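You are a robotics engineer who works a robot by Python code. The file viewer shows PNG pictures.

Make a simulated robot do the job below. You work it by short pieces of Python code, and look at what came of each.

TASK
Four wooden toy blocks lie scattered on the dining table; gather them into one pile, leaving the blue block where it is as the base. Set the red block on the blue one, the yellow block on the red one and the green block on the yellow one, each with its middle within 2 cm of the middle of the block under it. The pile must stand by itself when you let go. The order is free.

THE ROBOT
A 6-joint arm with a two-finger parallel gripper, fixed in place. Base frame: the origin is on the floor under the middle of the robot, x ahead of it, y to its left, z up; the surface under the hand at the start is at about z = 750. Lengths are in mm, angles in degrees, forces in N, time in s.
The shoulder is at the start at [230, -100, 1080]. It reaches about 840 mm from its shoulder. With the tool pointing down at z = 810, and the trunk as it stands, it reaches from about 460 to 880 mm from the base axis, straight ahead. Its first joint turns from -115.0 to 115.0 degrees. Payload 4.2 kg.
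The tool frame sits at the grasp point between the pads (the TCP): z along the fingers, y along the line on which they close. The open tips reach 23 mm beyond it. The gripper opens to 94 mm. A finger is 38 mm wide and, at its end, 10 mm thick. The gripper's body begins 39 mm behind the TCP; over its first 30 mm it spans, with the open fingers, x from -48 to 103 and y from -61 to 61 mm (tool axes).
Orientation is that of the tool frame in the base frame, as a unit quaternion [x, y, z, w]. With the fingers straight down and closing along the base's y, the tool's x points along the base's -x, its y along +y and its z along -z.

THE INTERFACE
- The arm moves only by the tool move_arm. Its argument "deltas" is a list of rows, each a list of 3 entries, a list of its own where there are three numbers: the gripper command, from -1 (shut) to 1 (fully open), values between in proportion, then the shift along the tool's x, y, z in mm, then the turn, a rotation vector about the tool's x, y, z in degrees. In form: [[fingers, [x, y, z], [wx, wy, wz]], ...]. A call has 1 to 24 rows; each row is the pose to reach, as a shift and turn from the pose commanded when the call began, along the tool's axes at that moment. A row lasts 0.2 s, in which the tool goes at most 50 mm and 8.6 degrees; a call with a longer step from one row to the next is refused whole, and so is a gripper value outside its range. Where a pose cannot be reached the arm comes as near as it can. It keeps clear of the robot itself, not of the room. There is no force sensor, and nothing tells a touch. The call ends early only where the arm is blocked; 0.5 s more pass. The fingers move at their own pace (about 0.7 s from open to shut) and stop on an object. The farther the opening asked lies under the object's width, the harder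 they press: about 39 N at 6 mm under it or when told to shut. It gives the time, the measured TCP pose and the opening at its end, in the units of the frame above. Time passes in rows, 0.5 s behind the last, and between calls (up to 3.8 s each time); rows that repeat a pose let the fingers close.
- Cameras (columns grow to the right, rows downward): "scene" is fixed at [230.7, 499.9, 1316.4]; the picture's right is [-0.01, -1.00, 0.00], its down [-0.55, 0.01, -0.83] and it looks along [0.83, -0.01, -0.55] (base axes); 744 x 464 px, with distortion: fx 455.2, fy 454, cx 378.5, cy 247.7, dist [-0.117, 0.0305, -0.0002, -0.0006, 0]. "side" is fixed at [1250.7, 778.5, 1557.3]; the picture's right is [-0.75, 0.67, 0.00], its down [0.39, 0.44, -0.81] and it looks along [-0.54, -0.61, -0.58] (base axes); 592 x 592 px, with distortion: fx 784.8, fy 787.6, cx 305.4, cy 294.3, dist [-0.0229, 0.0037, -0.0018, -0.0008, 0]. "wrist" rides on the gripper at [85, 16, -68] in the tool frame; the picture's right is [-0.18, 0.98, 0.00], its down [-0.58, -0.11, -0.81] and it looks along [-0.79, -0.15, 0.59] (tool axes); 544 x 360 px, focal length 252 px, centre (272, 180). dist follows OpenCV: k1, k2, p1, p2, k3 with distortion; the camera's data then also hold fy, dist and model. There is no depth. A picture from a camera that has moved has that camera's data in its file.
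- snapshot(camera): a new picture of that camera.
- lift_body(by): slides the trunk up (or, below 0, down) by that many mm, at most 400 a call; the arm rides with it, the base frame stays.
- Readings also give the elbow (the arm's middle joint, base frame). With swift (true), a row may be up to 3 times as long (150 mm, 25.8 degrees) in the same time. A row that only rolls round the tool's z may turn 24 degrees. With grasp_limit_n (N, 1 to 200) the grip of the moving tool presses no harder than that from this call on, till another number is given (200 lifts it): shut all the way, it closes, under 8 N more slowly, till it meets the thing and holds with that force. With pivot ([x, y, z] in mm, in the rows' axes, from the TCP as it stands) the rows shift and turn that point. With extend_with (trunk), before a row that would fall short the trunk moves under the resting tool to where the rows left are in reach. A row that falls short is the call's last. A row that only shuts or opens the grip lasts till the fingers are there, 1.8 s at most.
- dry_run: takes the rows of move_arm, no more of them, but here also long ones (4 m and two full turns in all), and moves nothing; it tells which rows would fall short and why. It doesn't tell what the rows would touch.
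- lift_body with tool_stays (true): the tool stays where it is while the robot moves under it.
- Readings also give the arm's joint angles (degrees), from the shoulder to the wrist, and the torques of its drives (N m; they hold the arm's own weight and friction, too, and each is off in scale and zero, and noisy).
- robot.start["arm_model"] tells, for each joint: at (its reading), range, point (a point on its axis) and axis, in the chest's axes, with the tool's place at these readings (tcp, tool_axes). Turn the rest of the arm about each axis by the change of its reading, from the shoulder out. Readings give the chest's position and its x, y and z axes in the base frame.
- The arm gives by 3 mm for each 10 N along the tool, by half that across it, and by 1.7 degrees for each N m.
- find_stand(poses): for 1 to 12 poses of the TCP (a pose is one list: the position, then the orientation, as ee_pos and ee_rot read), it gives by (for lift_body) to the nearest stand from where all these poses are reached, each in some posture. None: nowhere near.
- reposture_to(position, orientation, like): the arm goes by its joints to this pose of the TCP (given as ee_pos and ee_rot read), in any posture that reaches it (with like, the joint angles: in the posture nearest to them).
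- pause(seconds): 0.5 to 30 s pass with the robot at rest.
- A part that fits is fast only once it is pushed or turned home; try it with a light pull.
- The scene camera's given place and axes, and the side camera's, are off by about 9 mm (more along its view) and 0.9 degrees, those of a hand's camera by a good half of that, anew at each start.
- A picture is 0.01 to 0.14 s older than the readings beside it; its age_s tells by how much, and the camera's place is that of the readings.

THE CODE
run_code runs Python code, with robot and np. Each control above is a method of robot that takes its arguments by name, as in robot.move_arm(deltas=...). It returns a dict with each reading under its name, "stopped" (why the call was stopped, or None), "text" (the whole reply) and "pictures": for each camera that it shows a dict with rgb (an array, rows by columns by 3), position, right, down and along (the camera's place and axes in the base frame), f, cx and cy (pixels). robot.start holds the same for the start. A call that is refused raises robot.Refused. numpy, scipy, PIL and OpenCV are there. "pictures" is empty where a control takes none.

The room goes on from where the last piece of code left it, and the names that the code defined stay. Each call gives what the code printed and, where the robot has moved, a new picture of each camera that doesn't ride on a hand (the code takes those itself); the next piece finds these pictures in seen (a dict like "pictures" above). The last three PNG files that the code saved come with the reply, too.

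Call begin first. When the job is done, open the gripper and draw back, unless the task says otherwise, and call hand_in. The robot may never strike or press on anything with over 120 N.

Request:
begin()

```text
The code runs in /workdir/runs/start0.
clock: 0.0
ee_pos: [558.7, 227.8, 1044.0]
ee_rot: [0.0, 1.0, 0.0, 0.0]
gripper_width: 94.0
joint angles: [-45.0, 27.1, 0.0, 98.8, 0.0, 54.1, 45.1]
joint torques: [0.86, -18.13, -0.71, -5.54, 0.22, -0.28, -0.22]
elbow: [365.9, 35.5, 1374.5]
trunk travel left (down, up): [-675.0, 315.0]
chest position: [230.4, -1.5, 1079.2]
chest axes: [[1.0, 0.0, 0.0], [0.0, 1.0, 0.0], [0.0, 0.0, 1.0]]
at 0 s; pictures: scene, side
```

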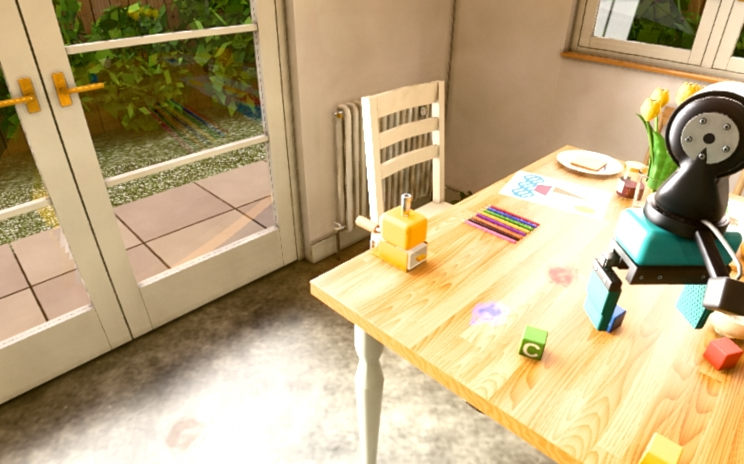

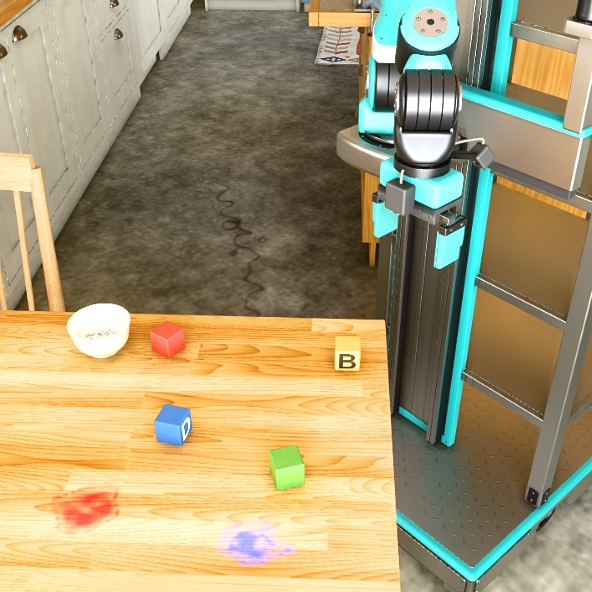

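```python
from PIL import Image
import cv2
print({k:v for k,v in robot.start.items() if k not in('pictures','text')})
for k,p in robot.start['pictures'].items():
    print(k,{a:b for a,b in p.items() if a!='rgb'})
r=robot.snapshot(camera='wrist')
p=r['pictures']['wrist']
print({a:b for a,b in p.items() if a!='rgb'})
Image.fromarray(p['rgb']).resize((1088,720),Image.LANCZOS).save('w.png')
Image.fromarray(robot.start['pictures']['side']['rgb'][280:540,40:420]).resize((1140,780),Image.LANCZOS).save('s.png')
```

```text
{'stopped': None, 'clock': 0.0, 'ee_pos': [558.7, 227.8, 1044.0], 'ee_rot': [0.0, 1.0, 0.0, 0.0], 'gripper_width': 94.0, 'joint angles': [-45.0, 27.1, 0.0, 98.8, 0.0, 54.1, 45.1], 'joint torques': [0.86, -18.13, -0.71, -5.54, 0.22, -0.28, -0.22], 'elbow': [365.9, 35.5, 1374.5], 'trunk travel left (down, up)': [-675.0, 315.0], 'chest position': [230.4, -1.5, 1079.2], 'chest axes': [[1.0, 0.0, 0.0], [0.0, 1.0, 0.0], [0.0, 0.0, 1.0]], 'arm_model': {'at': [-45.05, 27.1, 0.0, 98.82, 0.0, 54.08, 45.05], 'range': [[-112.0, 112.0], [-18.0, 155.0], [0.0, 0.0], [2.0, 147.0], [-84.0, 84.0], [-115.0, 115.0], [-172.0, 172.0]], 'point': [[0.0, -100.0, -99.9], [-0.1, -100.0, 0.1], [33.7, -66.2, 93.5], [135.5, 35.8, 294.9], [284.6, 185.1, 187.1], [328.1, 228.7, 142.5], [328.1, 228.7, 72.5]], 'axis': [[0.0, 0.0, -1.0], [-0.7077, 0.7065, 0.0], [0.0, 0.0, 0.0], [-0.7077, 0.7065, 0.0], [-0.4144, -0.4151, -0.8099], [-0.7077, 0.7065, 0.0], [0.0, 0.0, -1.0]], 'slides': [False, False, False, False, False, False, False], 'tcp': [328.1, 228.7, -34.5], 'tool_axes': [[-1.0, 0.0, 0.0], [0.0, 1.0, 0.0], [0.0, 0.0, -1.0]]}}
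scene {'position': array([ 230.7,  499.9, 1316.4]), 'right': array([-0.0131, -0.9999,  0.    ]), 'down': array([-0.5502,  0.0072, -0.835 ]), 'along': array([ 0.8349, -0.0109, -0.5503]), 'f': 455.2, 'cx': 378.5, 'cy': 247.7, 'fy': 454.0, 'dist': array([-0.117 ,  0.0305, -0.0002, -0.0006,  0.    ]), 'model': 'radial', 'age_s': 0.088}
wrist {'position': array([ 472.4,  246.6, 1113.5]), 'right': array([1.843e-01, 9.829e-01, 8.000e-04]), 'down': array([ 0.5814, -0.1097,  0.8062]), 'along': array([ 0.7925, -0.1481, -0.5916]), 'f': 252.2, 'cx': 272.0, 'cy': 180.0, 'age_s': 0.024}
side {'position': array([1250.7,  778.5, 1557.3]), 'right': array([-0.7455,  0.6665,  0.    ]), 'down': array([ 0.3891,  0.4352, -0.8119]), 'along': array([-0.5411, -0.6053, -0.5837]), 'f': 784.8, 'cx': 305.4, 'cy': 294.3, 'fy': 787.6, 'dist': array([-0.0229,  0.0037, -0.0018, -0.0008,  0.    ]), 'model': 'radial', 'age_s': 0.116}
{'position': array([ 472.4,  246.6, 1113.5]), 'right': array([1.843e-01, 9.829e-01, 8.000e-04]), 'down': array([ 0.5814, -0.1097,  0.8062]), 'along': array([ 0.7925, -0.1481, -0.5916]), 'f': 252.2, 'cx': 272.0, 'cy': 180.0, 'age_s': 0.024}
at 0 s; pictures: w.png, s.png
```

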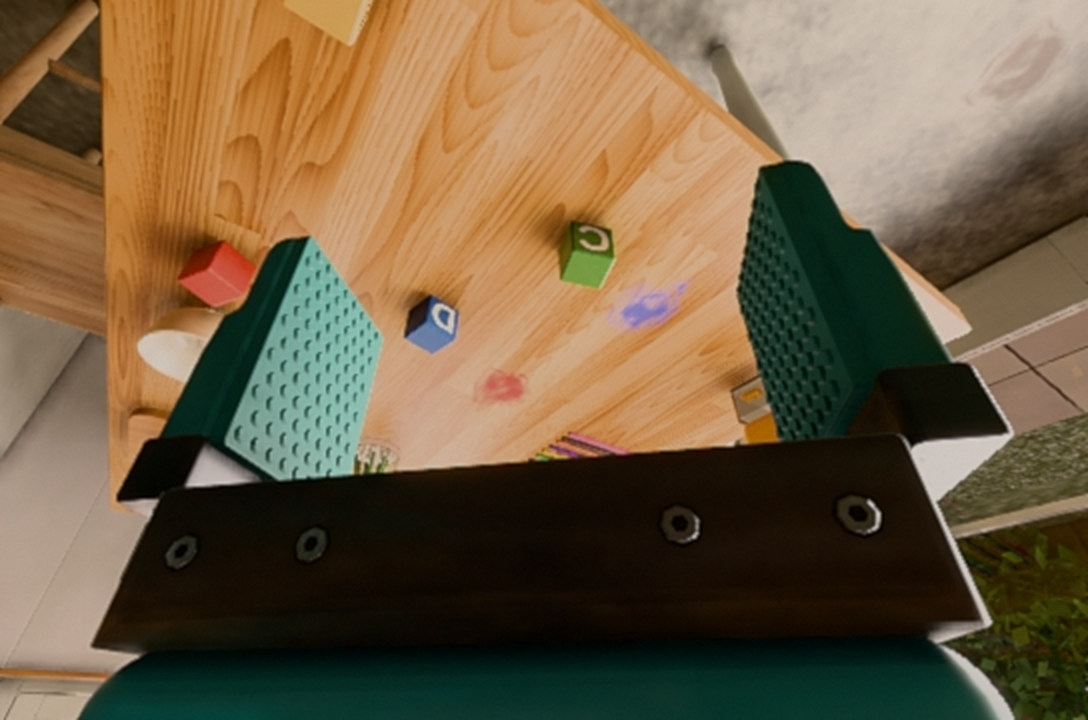

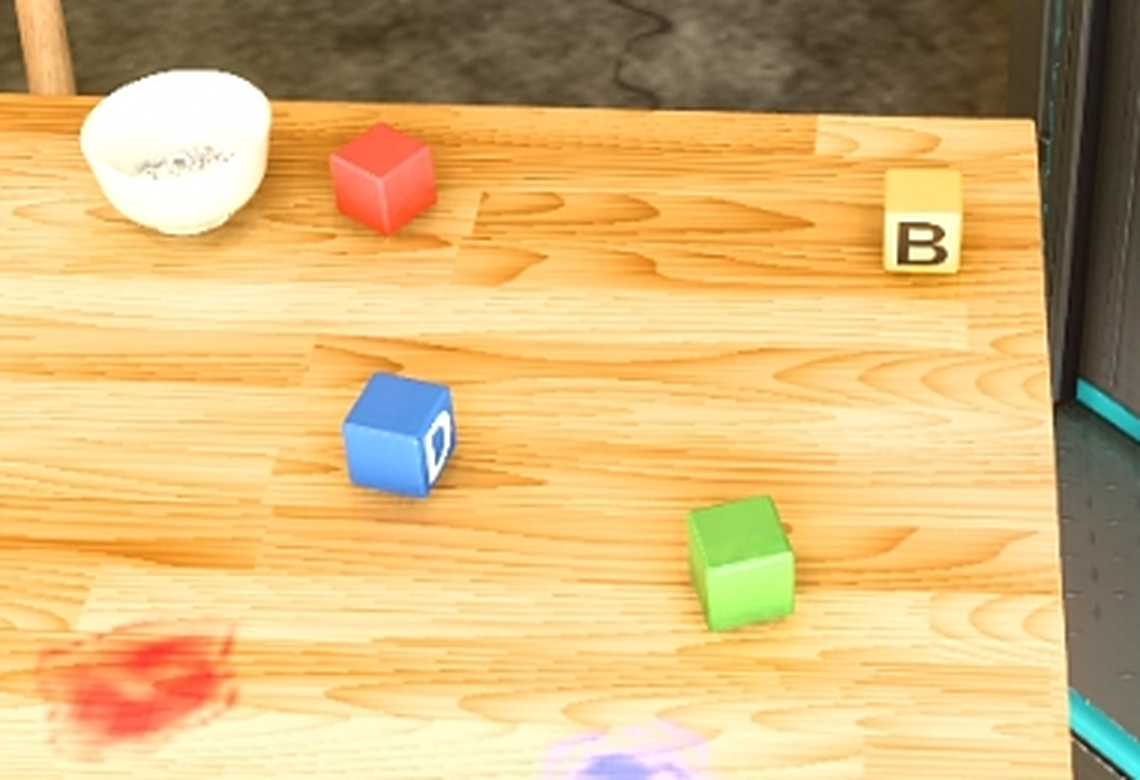

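```python
from scipy.spatial.transform import Rotation as Rot
from scipy.optimize import least_squares
np.set_printoptions(precision=2,suppress=True)
def KD(p):
    K=np.array([[p['f'],0,p['cx']],[0,p.get('fy',p['f']),p['cy']],[0,0,1.]])
    D=np.array(p.get('dist',np.zeros(5)),float)
    return K,D
def ray(p,u,v):
    K,D=KD(p)
    x,y=cv2.undistortPoints(np.array([[[u,v]]],float),K,D)[0,0]
    d=x*np.array(p['right'])+y*np.array(p['down'])+np.array(p['along'])
    return np.array(p['position'],float),d/np.linalg.norm(d)
def onz(p,u,v,z):
    o,d=ray(p,u,v); return o+d*(z-o[2])/d[2]
def proj(p,X):
    X=np.atleast_2d(X).astype(float)
    R=np.array([p['right'],p['down'],p['along']])
    Xc=(X-np.array(p['position']))@R.T
    K,D=KD(p)
    return cv2.projectPoints(Xc,np.zeros(3),np.zeros(3),K,D)[0][:,0]
def tri(rays):
    A=np.zeros((3,3));b=np.zeros(3)
    for o,d in rays:
        M=np.eye(3)-np.outer(d,d);A+=M;b+=M@o
    X=np.linalg.solve(A,b)
    return X,[float(np.linalg.norm(np.cross(X-o,d))) for o,d in rays]
S0=robot.start['pictures']['side'];C0=robot.start['pictures']['scene'];W0=p
def sp(u,v): return (40+(u+.5)/3-.5,280+(v+.5)/3-.5)
obs={'red':[(S0,sp(384,178)),(C0,(723,353)),(W0,(108.5,136.5))],
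'blue':[(S0,sp(400,434)),(W0,(216,162))],
'green':[(S0,sp(741,562)),(C0,(533.5,343)),(W0,(293.5,127))],
'yellow':[(S0,sp(923,220)),(C0,(661,455))]}
for k,o in obs.items():
    print(k,tri([ray(p_,*uv) for p_,uv in o]),[onz(p_,*uv,770) for p_,uv in o])
for k,pts in {'red':[(331,157),(381,123),(431,143),(383,178)],'blue':[(343,421),(374,372),(450,386),(422,438)],'green':[(688,511),(770,495),(793,554),(706,569)],'yellow':[(886,170),(960,170),(962,211),(885,211)]}.items():
    P=np.array([onz(S0,*sp(*uv),790) for uv in pts]);print(k,P.mean(0),[ (round(np.linalg.norm(P[i]-P[i-1]),1),round(np.degrees(np.arctan2(*(P[i]-P[i-1])[1::-1])),1)) for i in range(4)])
print('bowl',onz(S0,*sp(176,122),810),onz(S0,*sp(82,128),810),onz(S0,*sp(271,112),810))
```

```text
red (array([ 750.78, -123.56,  748.25]), [4.044248460686721, 5.190618151171327, 9.084262218971931]) [array([765.63, -93.46, 770.  ]), array([725.46, -92.96, 770.  ]), array([ 741.47, -113.44,  770.  ])]
blue (array([859.25,  53.78, 756.97]), [3.6391136582082555, 3.639113658208324]) [array([866.09,  70.32, 770.  ]), array([848.04,  56.94, 770.  ])]
green (array([788.79, 224.97, 754.06]), [0.6382619587666026, 6.369983731004998, 6.152144400269453]) [array([798.46, 235.58, 770.  ]), array([764.78, 232.65, 770.  ]), array([782.08, 227.98, 770.  ])]
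yellow (array([558.95, 104.25, 750.43]), [1.1205034161717646, 1.1205034161717222]) [array([576.21, 122.02, 770.  ]), array([548.06, 116.61, 770.  ])]
red [765.85 -91.71 790.  ] [(np.float64(34.4), np.float64(-72.1)), (np.float64(36.5), np.float64(-169.0)), (np.float64(33.6), np.float64(107.4)), (np.float64(36.1), np.float64(12.3))]
blue [865.89  71.34 790.  ] [(np.float64(39.0), np.float64(-57.7)), (np.float64(33.5), np.float64(-148.3)), (np.float64(37.9), np.float64(124.0)), (np.float64(34.7), np.float64(33.7))]
green [799.3  235.83 790.  ] [(np.float64(34.4), np.float64(-116.8)), (np.float64(37.1), np.float64(153.0)), (np.float64(35.8), np.float64(64.8)), (np.float64(38.1), np.float64(-29.0))]
yellow [576.72 121.83 790.  ] [(np.float64(33.2), np.float64(-134.4)), (np.float64(38.5), np.float64(138.2)), (np.float64(33.2), np.float64(46.8)), (np.float64(39.2), np.float64(-41.8))]
bowl [ 845.33 -159.96  810.  ] [ 884.41 -187.94  810.  ] [ 803.81 -134.43  810.  ]
at 0 s; pictures: none, as the robot has not moved
```

```python
last=dict(robot.start)
def cur():
    return np.array(last['ee_pos'],float),Rot.from_quat(last['ee_rot'])
def down(yaw,tilt=0):
    # tool pointing down, turned by yaw about base z
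    return Rot.from_euler('z',yaw,degrees=True)*Rot.from_quat([0,1,0,0])*Rot.from_euler('y',tilt,degrees=True)
def rows_to(pos,R,g,step=35,astep=7,hold=0):
    p0,R0=cur()
    d=R0.inv().apply(np.array(pos,float)-p0); w=(R0.inv()*R).as_rotvec(degrees=True)
    n=int(max(1,np.ceil(np.linalg.norm(d)/step),np.ceil(np.linalg.norm(w)/astep)))
    rows=[[float(g),(d*i/n).tolist(),(w*i/n).tolist()] for i in range(1,n+1)]
    return rows+[rows[-1]]*hold
def show(r):
    print('pos',r['ee_pos'],'eul',(Rot.from_quat(r['ee_rot'])*Rot.from_quat([0,1,0,0]).inv()).as_euler('xyz',degrees=True),'w',r['gripper_width'],'stop',r['stopped'],'q',r['joint angles'],'tq',r['joint torques'],'chest',r['chest position'][2])
def go(pos,R,g,step=35,astep=7,hold=1,**kw):
    global last
    rows=rows_to(pos,R,g,step,astep,hold)
    assert len(rows)<=24,len(rows)
    r=robot.move_arm(deltas=rows,**kw); last=r; show(r); return r
views=[]
def snap(name=None,scale=2):
    r=robot.snapshot(camera='wrist'); p=dict(r['pictures']['wrist'])
    p['ee_pos']=np.array(last['ee_pos'],float);p['ee_rot']=np.array(last['ee_rot'],float)
    views.append(p)
    Image.fromarray(p['rgb']).save(f'/tmp/v{len(views)-1}.png')
    if name: Image.fromarray(p['rgb']).resize((544*scale,360*scale),Image.LANCZOS).save(name)
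    return p
W0['ee_pos']=np.array(last['ee_pos'],float);W0['ee_rot']=np.array(last['ee_rot'],float);views.append(W0)
print(robot.dry_run(deltas=rows_to([720,200,900],down(0),1))['text'])
go([720,200,900],down(0),1);snap('a.png')
go([770,60,900],down(0),1);snap('b.png')
go([690,-70,910],down(-20),1);snap('c.png')
```

```text
every row is in reach
pos [718.6, 198.9, 901.7] eul [0.   0.11 0.  ] w 94.0 stop None q [-31.4, 56.0, 0.0, 73.2, 0.0, 50.9, 31.4] tq [0.7, -23.96, -0.69, -5.01, 0.32, -0.36, -0.27] chest 1079.2
pos [769.7, 62.4, 899.2] eul [0. 0. 0.] w 94.0 stop None q [-16.7, 54.6, 0.0, 76.3, -0.1, 49.0, 16.7] tq [0.93, -23.87, -0.62, -5.19, 0.34, -0.27, -0.24] chest 1079.2
pos [690.9, -70.3, 910.6] eul [  0.15  -0.21 -19.92] w 94.0 stop None q [-3.6, 40.5, 0.0, 104.9, -0.1, 34.4, 23.5] tq [0.09, -19.59, -0.87, -4.19, 0.26, -0.21, -0.26] chest 1079.2
at 5 s; pictures: scene, side, b.png, v3.png, c.png
```

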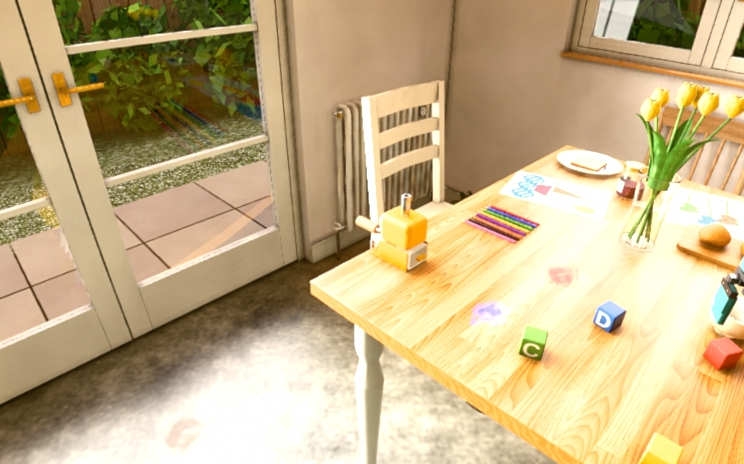

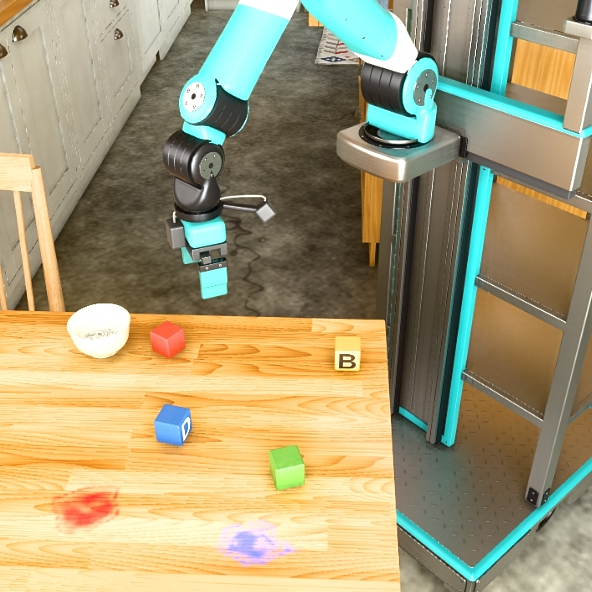

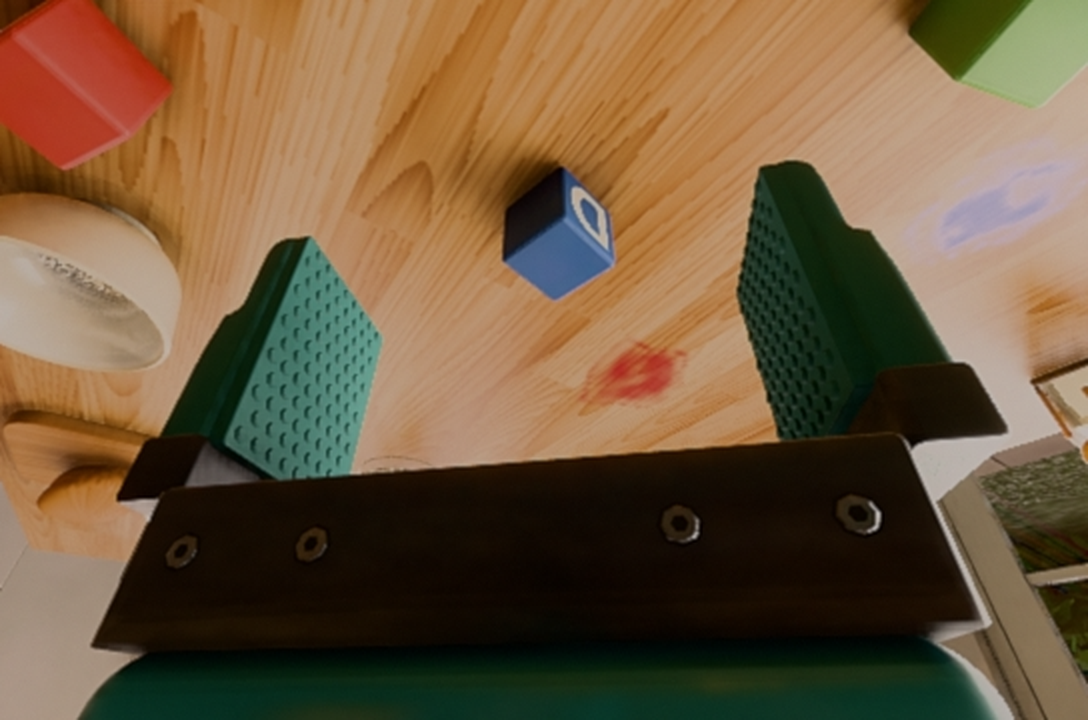

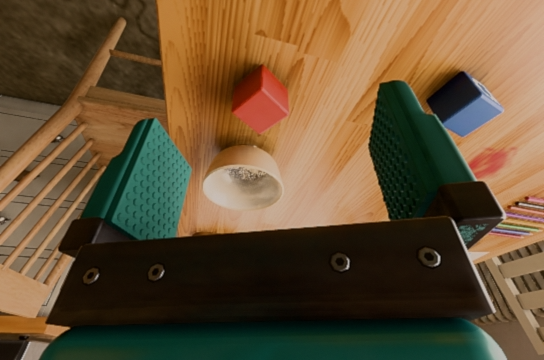

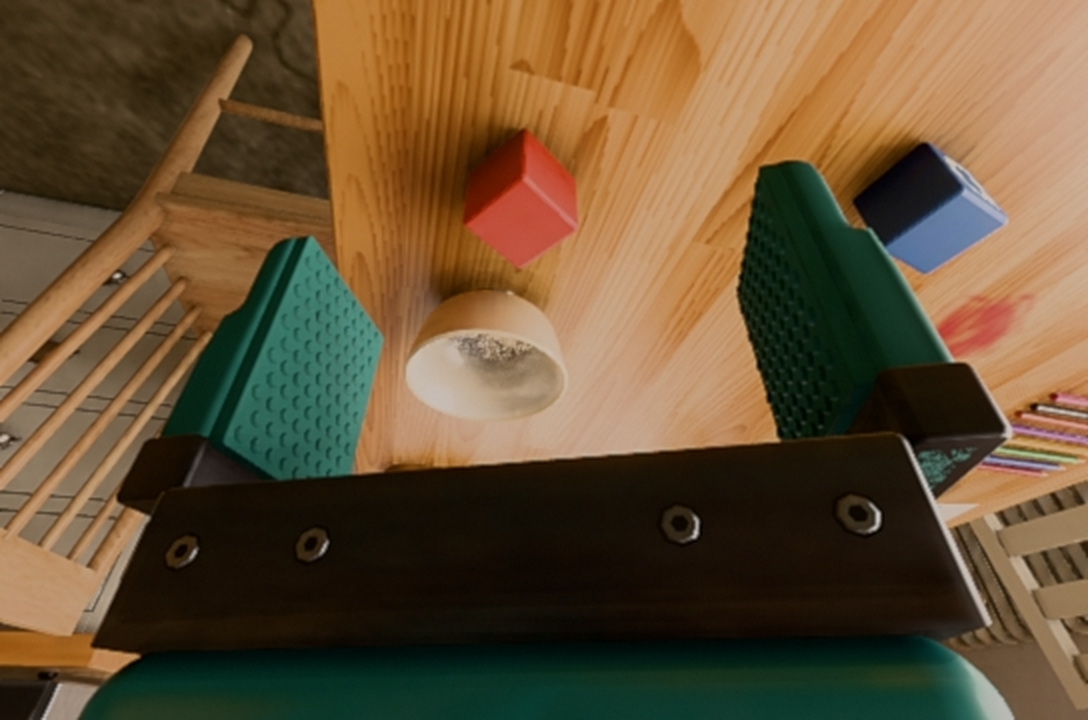

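```python
import os
def snap(name=None,scale=2):
    r=robot.snapshot(camera='wrist'); p=dict(r['pictures']['wrist'])
    p['ee_pos']=np.array(last['ee_pos'],float);p['ee_rot']=np.array(last['ee_rot'],float)
    views.append(p)
    if name: Image.fromarray(p['rgb']).resize((544*scale,360*scale),Image.LANCZOS).save(name)
    return p
go([740,-60,890],down(-75),1);snap()
go([800,110,890],down(-55),1);snap()
go([780,200,890],down(-25),1);snap()
go([750,190,890],down(40),1);snap()
go([540,80,890],down(45),1);snap()
go([540,130,890],down(-40),1);snap()
def mont(idx,name):
    ims=[views[i]['rgb'] for i in idx]
    if len(ims)%2: ims.append(ims[0]*0)
    Image.fromarray(np.vstack([np.hstack(ims[i:i+2]) for i in range(0,len(ims),2)])).save(name)
mont([1,4,5,6,7,8,9],'m.png')
```

```text
pos [739.6, -61.4, 889.1] eul [ -0.25  -0.05 -75.14] w 94.0 stop None q [-4.5, 48.8, 0.0, 91.7, 0.1, 39.8, 79.6] tq [0.64, -22.34, -0.72, -4.22, 0.18, -0.39, -0.28] chest 1079.2
pos [799.5, 112.7, 893.0] eul [ -0.15   0.05 -55.13] w 94.0 stop None q [-20.5, 63.1, 0.0, 59.6, 0.2, 57.4, 75.4] tq [1.0, -25.98, -0.7, -5.55, 0.17, -0.37, -0.22] chest 1079.2
pos [781.3, 199.7, 886.3] eul [  0.02  -0.11 -24.6 ] w 94.0 stop None q [-28.5, 67.3, 0.0, 51.3, 0.1, 61.2, 53.1] tq [0.61, -26.12, -0.89, -6.05, 0.14, -0.23, -0.2] chest 1079.2
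pos [749.9, 188.9, 891.5] eul [ 0.03 -0.25 39.88] w 94.0 stop None q [-29.1, 60.2, 0.0, 65.9, -0.1, 53.7, -10.7] tq [1.05, -24.92, -0.8, -5.03, 0.16, -0.32, -0.22] chest 1079.2
pos [539.0, 82.0, 890.5] eul [-0.15 -0.06 45.13] w 94.0 stop None q [-30.5, 33.8, 0.0, 127.7, 0.1, 18.4, -14.6] tq [0.77, -16.09, -0.64, -2.41, 0.21, -0.22, -0.18] chest 1079.2
pos [541.0, 128.3, 890.6] eul [ -0.15   0.07 -40.13] w 94.0 stop None q [-36.2, 36.1, 0.0, 122.0, -0.1, 22.0, 76.5] tq [0.58, -17.96, -0.88, -2.47, 0.28, -0.25, -0.23] chest 1079.2
at 18 s; pictures: scene, side, m.png
```

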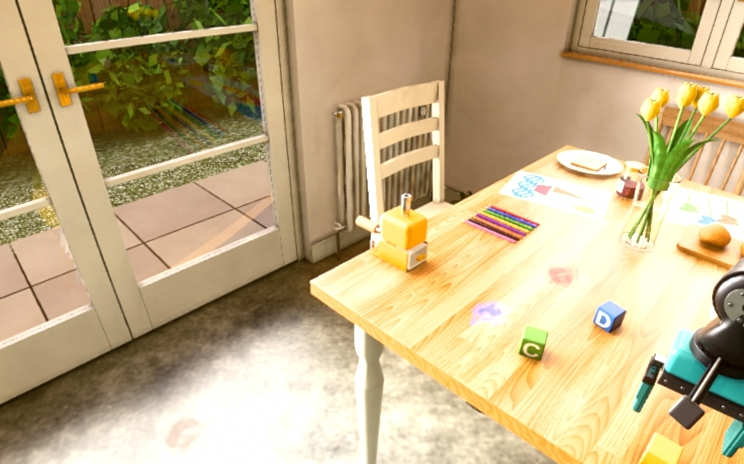

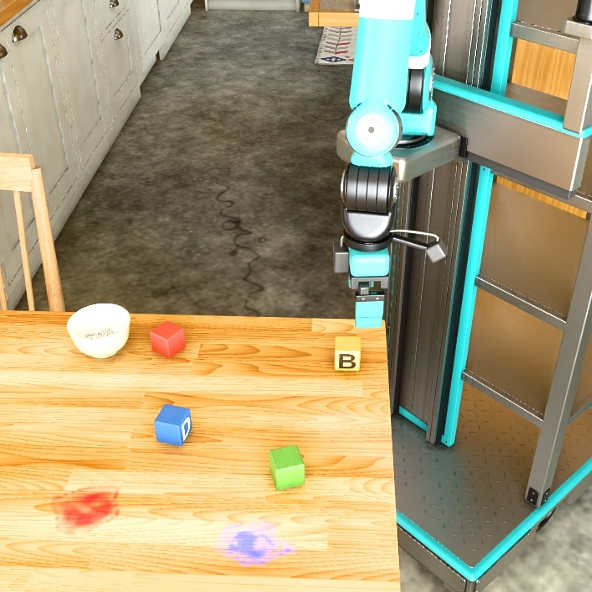

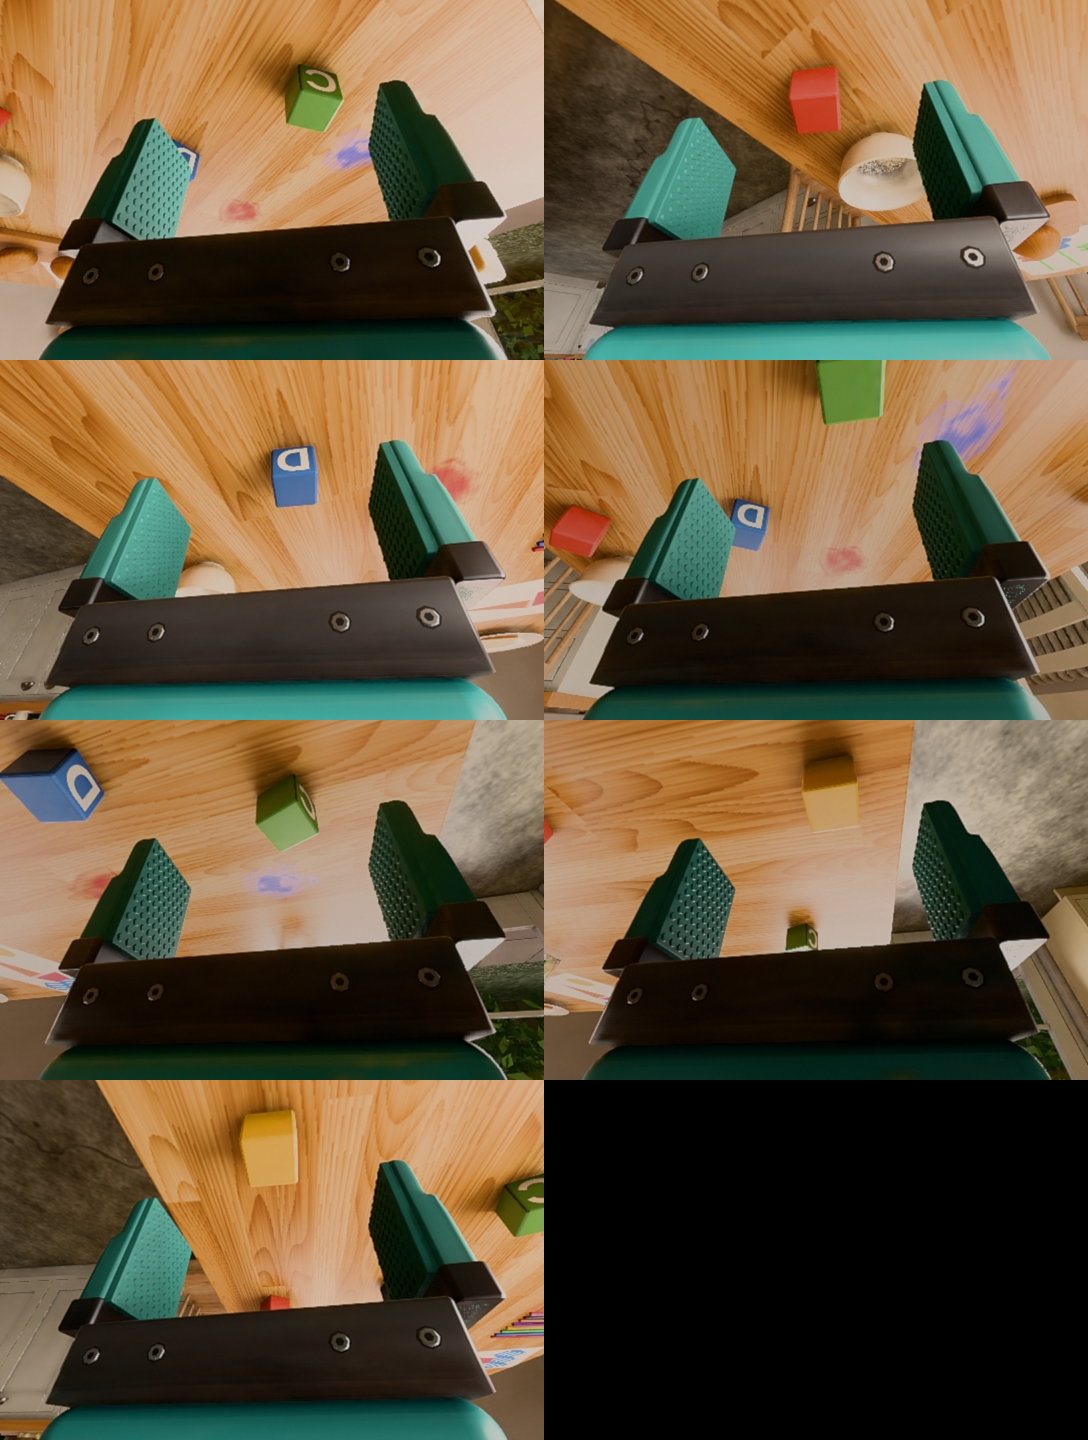

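```python
crops=[('blue',2,(280,116)),('blue',5,(294,116)),('blue',7,(52,66)),('blue',0,(216,162)),
('red',3,(260,98)),('red',4,(271,100)),('red',6,(37,170)),('green',0,(293,127)),
('green',1,(314,97)),('green',7,(287,92)),('yellow',8,(287,73)),('yellow',9,(269,68))]
def hsvmask(im,c):
    im=cv2.GaussianBlur(im,(0,0),0.7)
    h,s,v=[a.astype(int) for a in cv2.split(cv2.cvtColor(im,cv2.COLOR_RGB2HSV))]
    if c=='blue': return (h>95)&(h<135)&(s>60)
    if c=='green': return (h>27)&(h<60)&(s>70)
    if c=='red': return ((h<7)|(h>170))&(s>120)
    if c=='yellow': return (h>=17)&(h<30)&(s>120)
tiles=[];conts={}
for c,i,(u,v) in crops:
    im=views[i]['rgb']; m=hsvmask(im,c).astype(np.uint8)
    win=np.zeros_like(m);hw=56 if (c,i)==('blue',7) else 45
    win[max(0,v-45):v+45,max(0,u-hw):u+hw]=1;m*=win
    m=cv2.morphologyEx(m,cv2.MORPH_OPEN,np.ones((2,2),np.uint8)) if False else m
    n,lab,st,_=cv2.connectedComponentsWithStats(m)
    k=1+np.argmax(st[1:,4]); ys,xs=np.nonzero(lab==k)
    pts=np.concatenate([np.c_[xs+a,ys+b] for a,b in[(.5,0),(-.5,0),(0,.5),(0,-.5)]]).astype(np.float32)
    hull=cv2.convexHull(pts)[:,0];conts[(c,i)]=hull
    M=np.array([[3,0,-(u-55)*3],[0,3,-(v-55)*3]],float)
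    t=cv2.warpAffine(im,M,(330,330),flags=cv2.INTER_CUBIC)
    cv2.polylines(t,[np.round((hull@M[:,:2].T+M[:,2])*8).astype(np.int32)],True,(255,255,255),1,cv2.LINE_AA,3)
    cv2.putText(t,f'{c}{i}',(3,15),0,.5,(0,0,0))
    tiles.append(t)
Image.fromarray(np.vstack([np.hstack(tiles[i:i+4]) for i in (0,4,8)])).save('m.png')
```

```text
at 18 s; pictures: m.png
```

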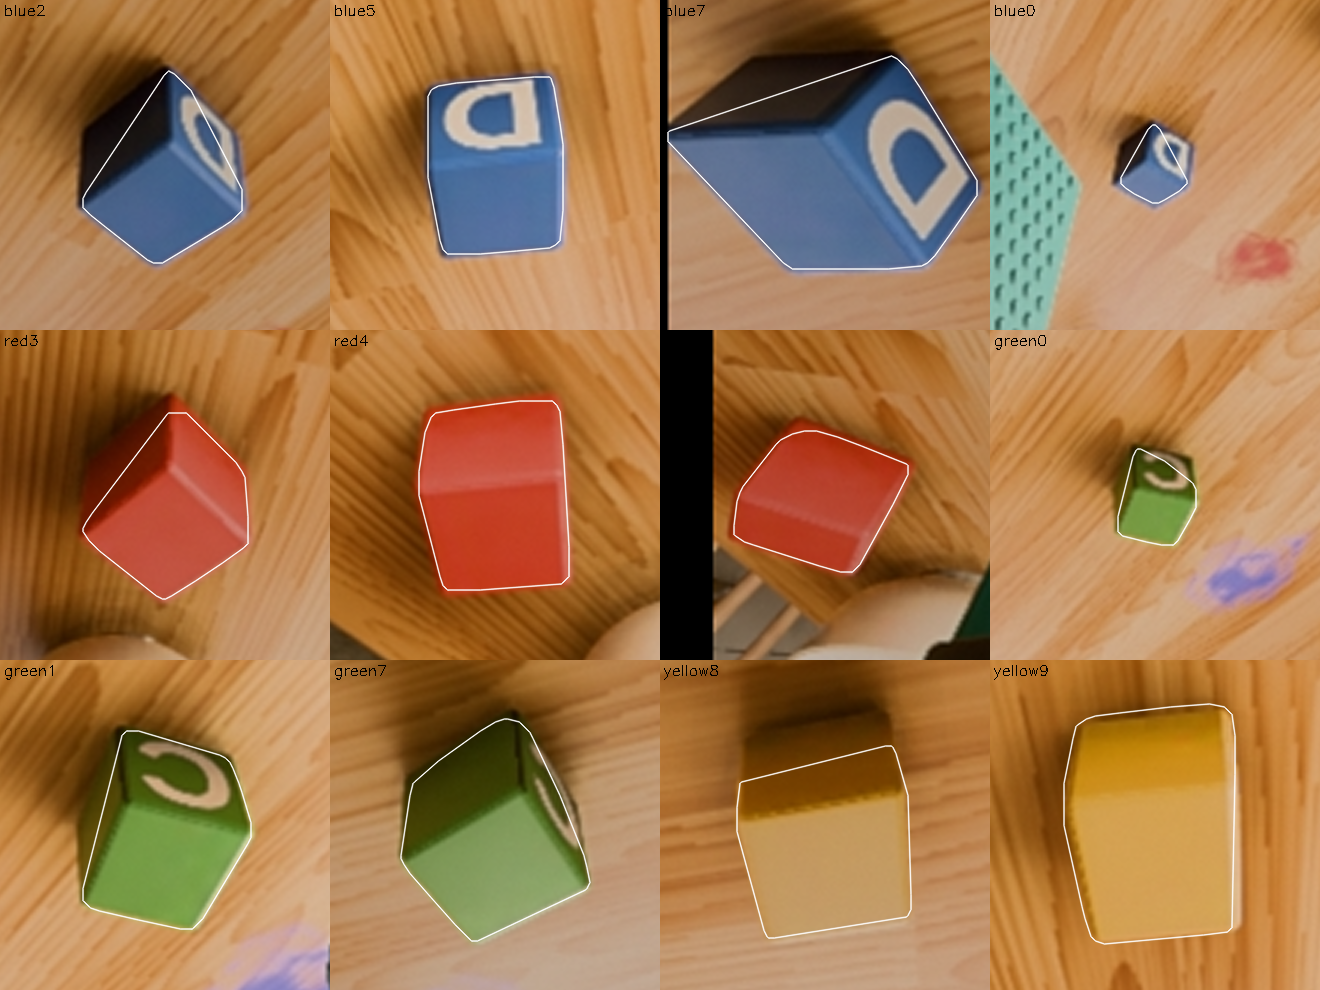

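```python
picks={0:([(171,143),(79,208),(157,267),(246,211)],[(168,67),(84,131),(240,135)]),
1:([(426,165),(566,152),(563,248),(441,258)],[(428,84),(553,73)]),
2:([(828,125),(664,134),(790,272),(930,267)],[(895,53),(752,58),(982,188)]),
3:([(1114,183),(1154,207),(1192,183)],[(1154,121),(1118,149),(1193,150)]),
4:([(170,467),(81,531),(163,601),(251,543)],[(173,393),(88,461),(246,472)]),
5:([(418,492),(568,480),(571,584),(443,593)],[(427,409),(558,398)]),
6:([(729,538),(856,576)],[(798,419),(914,464)]),
7:([(1198,496),(1175,547),(1116,535)],[(1133,446),(1192,457)]),
8:([(125,801),(254,832),(196,932),(80,903)],[(119,727),(232,756)]),
9:([(524,789),(400,859),(473,943),(592,886)],[(517,712),(410,781)]),
10:([(736,823),(909,795),(912,917),(766,940)],[(742,732),(888,708)]),
11:([(1063,805),(1240,785),(1240,931),(1094,946)],[(1076,716),(1232,702)])}
names=['blue','red','green','yellow']
O=[]
for t,(top,bot) in picks.items():
    c,i,(u,v)=crops[t]
    for lev,L in((1,top),(0,bot)):
        for x,y in L:
            O.append((c,i,lev,np.array([(x-330*(t%4))/3+u-55,(y-330*(t//4))/3+v-55])))
def fixcam(p,e):
    R=np.array([p['right'],p['down'],p['along']]).T
    q=dict(p);q['position']=np.array(p['position'])+R@e[:3]
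    R2=R@Rot.from_rotvec(e[3:6],degrees=True).as_matrix()
    q['right'],q['down'],q['along']=R2.T
    return q
def corners(x,y,yaw,s,z):
    a=np.radians(yaw+45+90*np.arange(4))
    return np.c_[x+s/2**.5*np.cos(a),y+s/2**.5*np.sin(a),np.full(4,z)]
x0=np.r_[np.zeros(6),745,[850,58,33,37,37],[745,-110,15,37,37],[785,227,-28,37,37],[560,108,47,37,37]]
# association from the shape of each view's points
assoc=[]
for c,i,lev,uv in O:
    grp=[o for o in O if o[0]==c and o[1]==i]
    b=x0[7+5*names.index(c):][:5]
    best=None
    pr={l:proj(views[i],corners(*b[:4],745+l*37)) for l in(0,1)}
    for du in range(-14,15,2):
        for dv in range(-14,15,2):
            e=sum(np.min(np.linalg.norm(pr[o[2]]+[du,dv]-o[3],axis=1))**2 for o in grp)
            if best is None or e<best[0]:best=(e,du,dv)
    assoc.append(int(np.argmin(np.linalg.norm(pr[lev]+best[1:]-uv,axis=1))))
def res(x):
    cams=[fixcam(v,x[:6]) for v in views[:10]];r=[]
    for (c,i,lev,uv),k in zip(O,assoc):
        b=x[7+5*names.index(c):][:5]
        r+=list(proj(cams[i],corners(*b[:4],x[6]+lev*b[4])[k])[0]-uv)
    return np.r_[r,x[:3]/4,x[3:6]/.5]
f=least_squares(res,x0,loss='soft_l1');X=f.x
print(X[:7]);print(X[7:].reshape(4,5));print('rms',np.sqrt(np.mean(f.fun**2)),np.abs(f.fun).max())
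sd=np.sqrt(np.diag(np.linalg.inv(f.jac.T@f.jac)));print(sd)
E=X[:6]
```

```text
[  2.93   1.84   2.67  -0.18  -0.21  -0.35 755.53]
[[ 850.44   56.96   31.6    37.79   36.26]
 [ 745.66 -113.3    10.43   37.39   36.83]
 [ 783.45  225.93  -26.05   36.73   37.45]
 [ 554.84  111.53   44.88   39.05   38.01]]
rms 0.906459082683011 3.1654365652199914
[0.71 3.9  2.88 0.15 0.13 0.12 4.89 0.53 0.44 0.54 0.35 0.63 0.49 0.48
 0.66 0.49 0.79 0.67 0.49 0.76 0.52 0.89 0.35 0.53 0.71 0.45 1.25]
at 18 s; pictures: none, as the robot has not moved
```

```python
p=views[2];Rt=Rot.from_quat(p['ee_rot'])
tips=np.array([[19,-47,23],[-19,-47,23],[19,47,23],[-19,47,23]])
print(proj(p,Rt.apply(tips)+p['ee_pos'])*2+.5);print(proj(fixcam(p,E),Rt.apply(tips)+p['ee_pos'])*2+.5)
for v in views:
    Rt=Rot.from_quat(v['ee_rot']);print(Rt.inv().apply(v['position']-v['ee_pos']),Rt.inv().apply(v['along'])*100)
print(down(0,30).apply([0,0,1]),down(0,-30).apply([0,0,1]))
for t in(30,-25): print(robot.dry_run(deltas=rows_to([700,200,900],down(0,t),1))['text'])
```

```text
[[325.61 231.23]
 [394.68 333.98]
 [750.71 162.96]
 [730.53 291.99]]
[[310.36 217.13]
 [383.81 324.51]
 [745.11 147.46]
 [725.6  282.85]]
[ 86.3  18.8 -69.5] [-79.25 -14.81  59.16]
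[ 84.04  16.1  -68.03] [-79.22 -14.87  59.19]
[ 84.5  16.6 -70. ] [-79.19 -14.8   59.24]
[ 85.87  15.35 -69.67] [-79.36 -14.72  59.04]
[ 86.85  16.86 -69.75] [-79.25 -14.85  59.15]
[ 86.64  17.25 -67.67] [-79.41 -14.86  58.93]
[ 85.31  14.91 -69.36] [-79.28 -14.89  59.11]
[ 85.91  17.87 -69.67] [-79.19 -14.84  59.24]
[ 84.74  16.7  -69.54] [-79.22 -14.84  59.2 ]
[ 86.37  15.76 -67.54] [-79.05 -14.83  59.42]
[-0.5   0.   -0.87] [ 0.5   0.   -0.87]
would fall short: row 8 (row 8: the arm can't take that pose from this posture; short by 23.0 mm and 7.0 degrees; no clear posture reaches the last pose from here; it does with the tool turned by [9.0, -11.0, -5.0] degrees about the base axes; with extend_with the robot looks for a place from which the rows are in reach)
every row is in reach
at 18 s; pictures: scene, side
```

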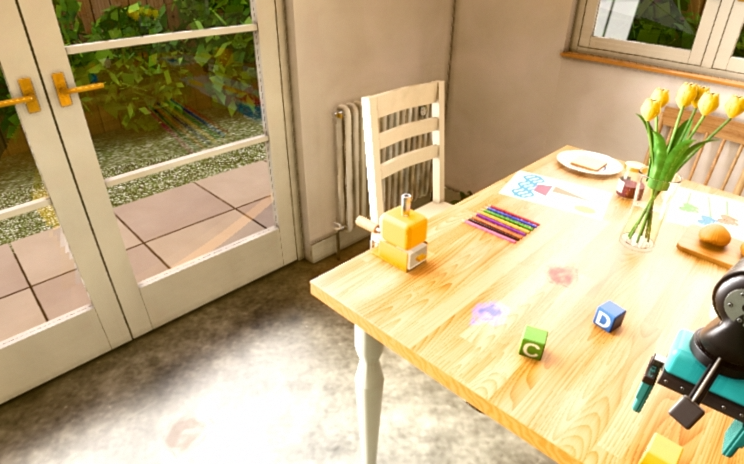

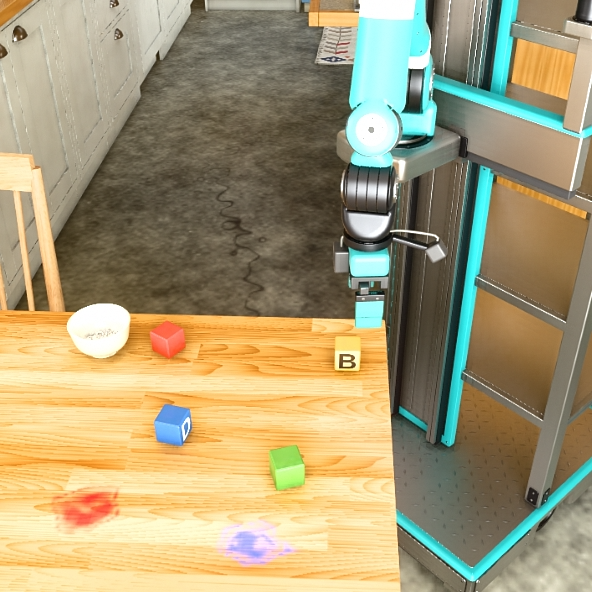

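```python
print(robot.dry_run(deltas=rows_to([560,110,880],down(0,30),1))['text'])
go([560,110,880],down(0,30),1);snap()
go([700,215,870],down(0,-22),1);snap()
go([760,50,870],down(0,-22),1);snap()
tiles=[]
newc=[('yellow',10),('green',11),('blue',12)]
for c,i in newc:
    b=X[7+5*names.index(c):][:5];cam=fixcam(views[i],E)
    u,v=np.round(proj(cam,[b[0],b[1],X[6]+18])[0]).astype(int)
    crops.append((c,i,(u,v)))
    M=np.array([[3,0,-(u-55)*3],[0,3,-(v-55)*3]],float)
    t=cv2.warpAffine(views[i]['rgb'],M,(330,330),flags=cv2.INTER_CUBIC)
    for l in(0,1):
        for q in proj(cam,corners(*b[:4],X[6]+l*b[4])): cv2.circle(t,tuple(np.round(q@M[:,:2].T+M[:,2]).astype(int).tolist()),2,(255,255,255*l),-1)
    tiles.append(t)
Image.fromarray(np.hstack(tiles)).save('m.png')
mont([10,11,12],'n.png')
```

```text
every row is in reach
pos [560.1, 108.9, 879.2] eul [ 0.32 30.27 -0.15] w 94.0 stop None q [-23.2, 49.0, 0.0, 102.3, -20.7, 55.1, 37.6] tq [0.49, -20.36, -0.71, -2.57, -0.37, 0.1, -0.17] chest 1079.3
pos [698.2, 215.9, 870.2] eul [ -0.17 -22.15   0.27] w 94.0 stop None q [-40.5, 52.8, 0.0, 91.3, 15.1, 18.2, 33.3] tq [0.31, -23.05, -0.65, -4.11, 0.69, -0.76, -0.18] chest 1079.2
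pos [758.6, 51.1, 867.1] eul [ -0.17 -22.15   0.27] w 94.0 stop None q [-19.2, 50.2, 0.0, 98.1, 7.3, 10.7, 16.3] tq [0.1, -21.68, -1.04, -4.31, 0.57, -0.61, -0.2] chest 1079.2
at 24 s; pictures: scene, side, m.png, n.png
```

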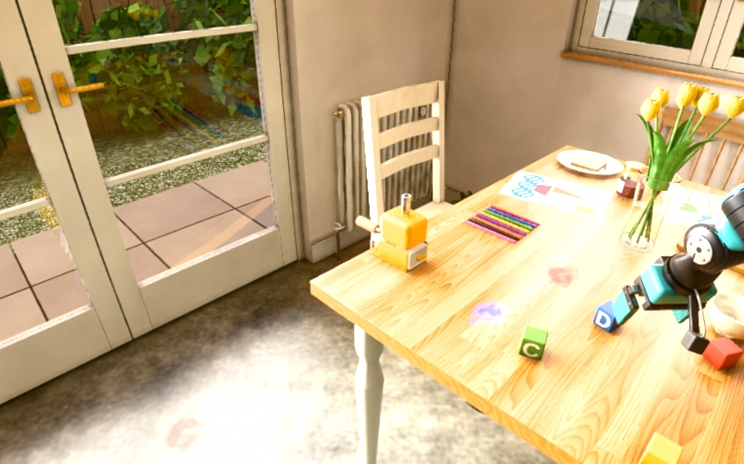

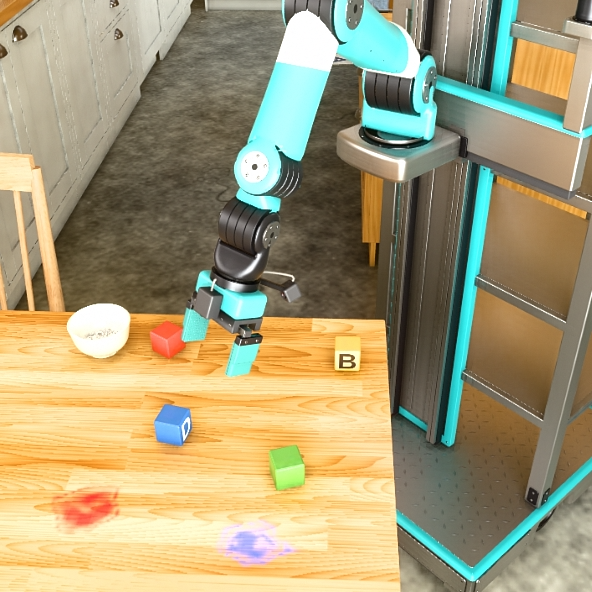

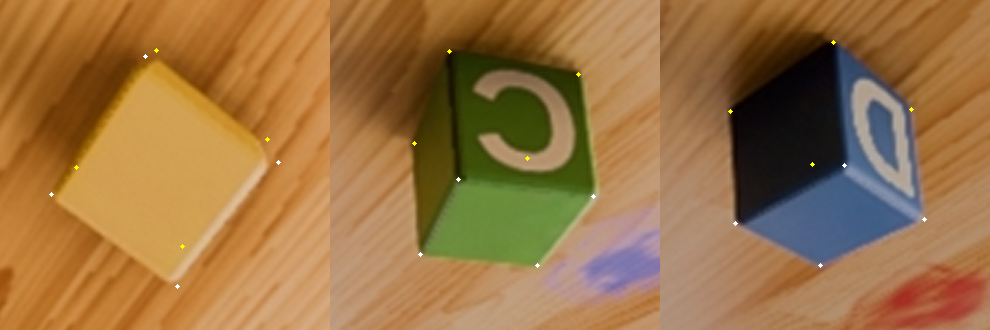

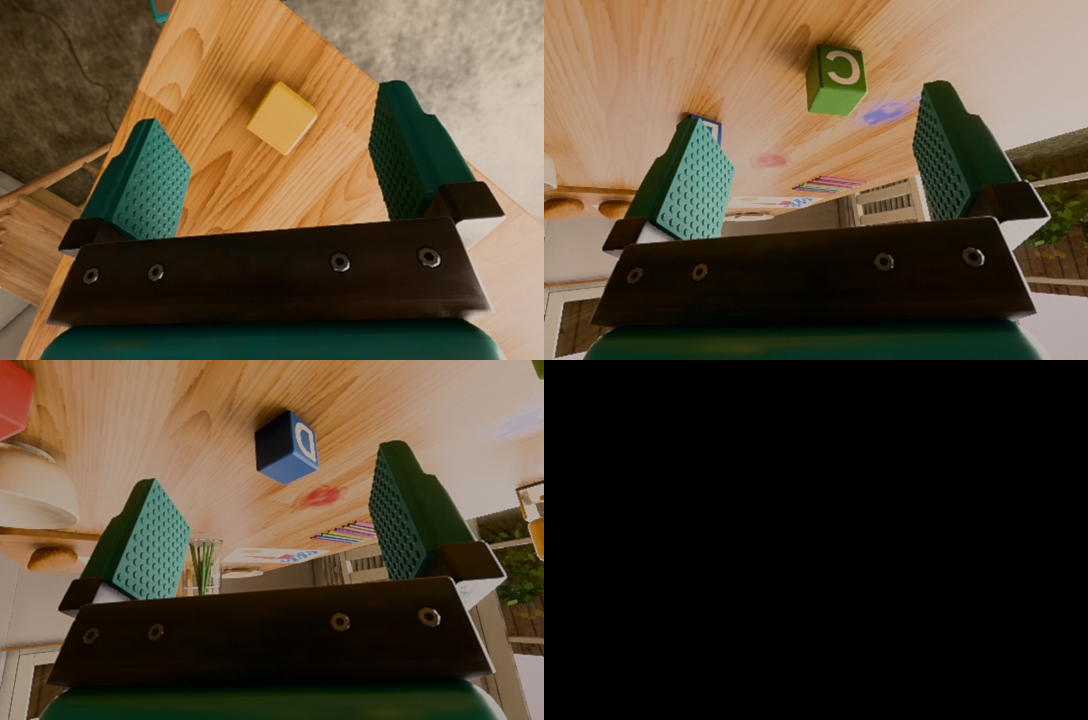

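```python
np2={0:([(146,66),(54,197),(175,285),(272,165)],[(157,57)]),
1:([(460,181),(597,194),(539,266),(421,255)],[(448,49),(580,72),(415,145)]),
2:([(845,167),(737,226),(821,267),(924,218)],[(833,40),(730,111),(911,107)])}
for t,(top,bot) in np2.items():
    c,i,(u,v)=crops[12+t];b=X[7+5*names.index(c):][:5]
    for lev,L in((1,top),(0,bot)):
        for x,y in L:
            uv=np.array([(x-330*t)/3+u-55,y/3+v-55]);O.append((c,i,lev,uv))
            assoc.append(int(np.argmin(np.linalg.norm(proj(fixcam(views[i],E),corners(*b[:4],X[6]+lev*b[4]))-uv,axis=1))))
NV=13
def res(x):
    pv=x[27:].reshape(NV,3)
    cams=[fixcam(v,x[:6]) for v in views[:NV]];r=[]
    for (c,i,lev,uv),k in zip(O,assoc):
        b=x[7+5*names.index(c):][:5]
        r+=list(proj(cams[i],corners(*b[:4],x[6]+lev*b[4])[k]+pv[i])[0]-uv)
    return np.r_[r,x[:3]/4,x[3:6]/.5,pv.ravel()/0.9]
f=least_squares(res,np.r_[X[:27],np.zeros(NV*3)],loss='soft_l1');X=f.x;E=X[:6]
print(X[:7]);print(X[7:27].reshape(4,5));print('rms',np.sqrt(np.mean(f.fun**2)),np.abs(f.fun).max())
print(np.sqrt(np.diag(np.linalg.inv(f.jac.T@f.jac)))[:27])
# bowl rim: points by eye (view index, pixel)
rim=[(3,(x/2,y/2)) for x,y in[(405,368),(415,394),(445,413),(490,420),(535,412),(562,395),(568,375),(553,352),(520,334),(480,329),(440,335),(413,351)]]
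rim+=[(4,(x-544,y)) for x,y in[(839,186),(845,201),(868,210),(895,208),(912,199),(850,168),(875,158),(900,158)]]
rim+=[(2,(x/2,y/2)) for x,y in[(0,238),(60,247),(120,285),(160,330),(166,355),(130,372),(70,367),(0,345)]]
def rr(x): return [np.linalg.norm(onz(fixcam(views[i],E),*uv,x[2])[:2]-x[:2])-x[3] for i,uv in rim]
g=least_squares(rr,[830,-180,810,50]);print('bowl',g.x,np.round(g.fun,1))
```

```text
[  2.37  -0.48   3.45  -0.41  -0.07  -0.13 753.7 ]
[[ 850.54   57.21   31.58   37.66   36.59]
 [ 745.87 -113.13   10.23   37.45   36.61]
 [ 784.37  226.81  -25.89   37.29   37.31]
 [ 554.25  111.64   44.66   37.93   40.07]]
rms 0.6611932517523186 3.56698893904732
[1.12 1.81 1.46 0.22 0.2  0.19 1.88 1.05 0.91 0.5  0.35 0.54 1.03 1.05
 0.66 0.52 0.8  1.09 1.01 0.58 0.45 0.66 0.94 1.07 0.54 0.53 1.21]
bowl [ 822.73 -186.27  808.02   49.51] [-0.8  0.5  2.5  1.4 -0.3  0.3  0.2 -0.5  0.2 -0.7 -0.9 -0.9 -2.1 -1.1
  1.4  0.5 -6.1  0.3 -0.7 -4.  -0.4  6.8  2.4 -1.1  0.5  0.7  0.8  1. ]
at 24 s; pictures: none, as the robot has not moved
```

```python
B={n:X[7+5*i:12+5*i].copy() for i,n in enumerate(names)};ZT=752.5
est=[np.array(last['ee_pos'],float)*.5+.5*np.array([760,50,870.]),Rot.from_quat(last['ee_rot'])]
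def cur(): return est[0],est[1]
def go(pos,R,g,step=35,astep=7,hold=1,gain=.3,**kw):
    global last
    rows=rows_to(pos,R,g,step,astep,hold)
    assert len(rows)<=24,len(rows)
    r=robot.move_arm(deltas=rows,**kw); last=r; show(r)
    m=np.array(r['ee_pos']);Rm=Rot.from_quat(r['ee_rot'])
    if r['stopped'] or np.linalg.norm(m-pos)>6: est[:]=[m,Rm];print('!! off',r['text'])
    else: est[:]=[np.array(pos)+gain*(m-pos),R*Rot.from_rotvec(gain*(R.inv()*Rm).as_rotvec())]
    return r
def G(w): return w/47-1
def overlay(p,cubes,name,scale=2):
    cam=fixcam(p,E);im=cv2.resize(p['rgb'],None,fx=scale,fy=scale,interpolation=cv2.INTER_CUBIC)
    for (x,y,yaw,s,z0,z1) in cubes:
        for z,col in((z0,(255,255,0)),(z1,(255,255,255))):
            for q in proj(cam,corners(x,y,yaw,s,z)): cv2.circle(im,tuple(np.round((q+.5)*scale-.5).astype(int).tolist()),2,col,-1)
    Image.fromarray(im).save(name)
print(robot.find_stand(poses=[[*B['blue'][:2],z,*down(-58.4).as_quat()] for z in (815,900,980)])['text'])
rx,ry,ryaw=B['red'][:3]
go([740,20,900],down(-20),G(66))
go([rx,ry,880],down(ryaw-90),G(66))
go([rx,ry,835],down(ryaw-90),G(66),step=20)
p=snap();overlay(p,[(rx,ry,ryaw,37.5,X[6],X[6]+37)],'w.png')
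```

```text
by: None
pos [741.3, 21.1, 899.6] eul [  0.07   0.25 -20.28] w 66.0 stop None q [-13.3, 49.2, 0.0, 88.2, -0.1, 42.8, 33.7] tq [0.5, -22.89, -0.57, -4.27, 0.19, -0.4, -0.28] chest 1079.2
pos [746.1, -111.9, 881.3] eul [ -0.22   0.26 -79.7 ] w 66.0 stop None q [1.5, 50.3, 0.0, 90.5, -0.3, 39.5, 78.4] tq [0.08, -22.3, -0.72, -4.67, 0.34, -0.24, -0.31] chest 1079.2
pos [747.3, -113.9, 835.5] eul [  0.25   0.06 -80.02] w 66.0 stop None q [1.6, 55.7, 0.0, 89.7, -0.2, 34.4, 78.6] tq [0.88, -23.22, -0.74, -3.68, 0.22, -0.39, -0.25] chest 1079.3
at 29 s; pictures: scene, side, w.png
```

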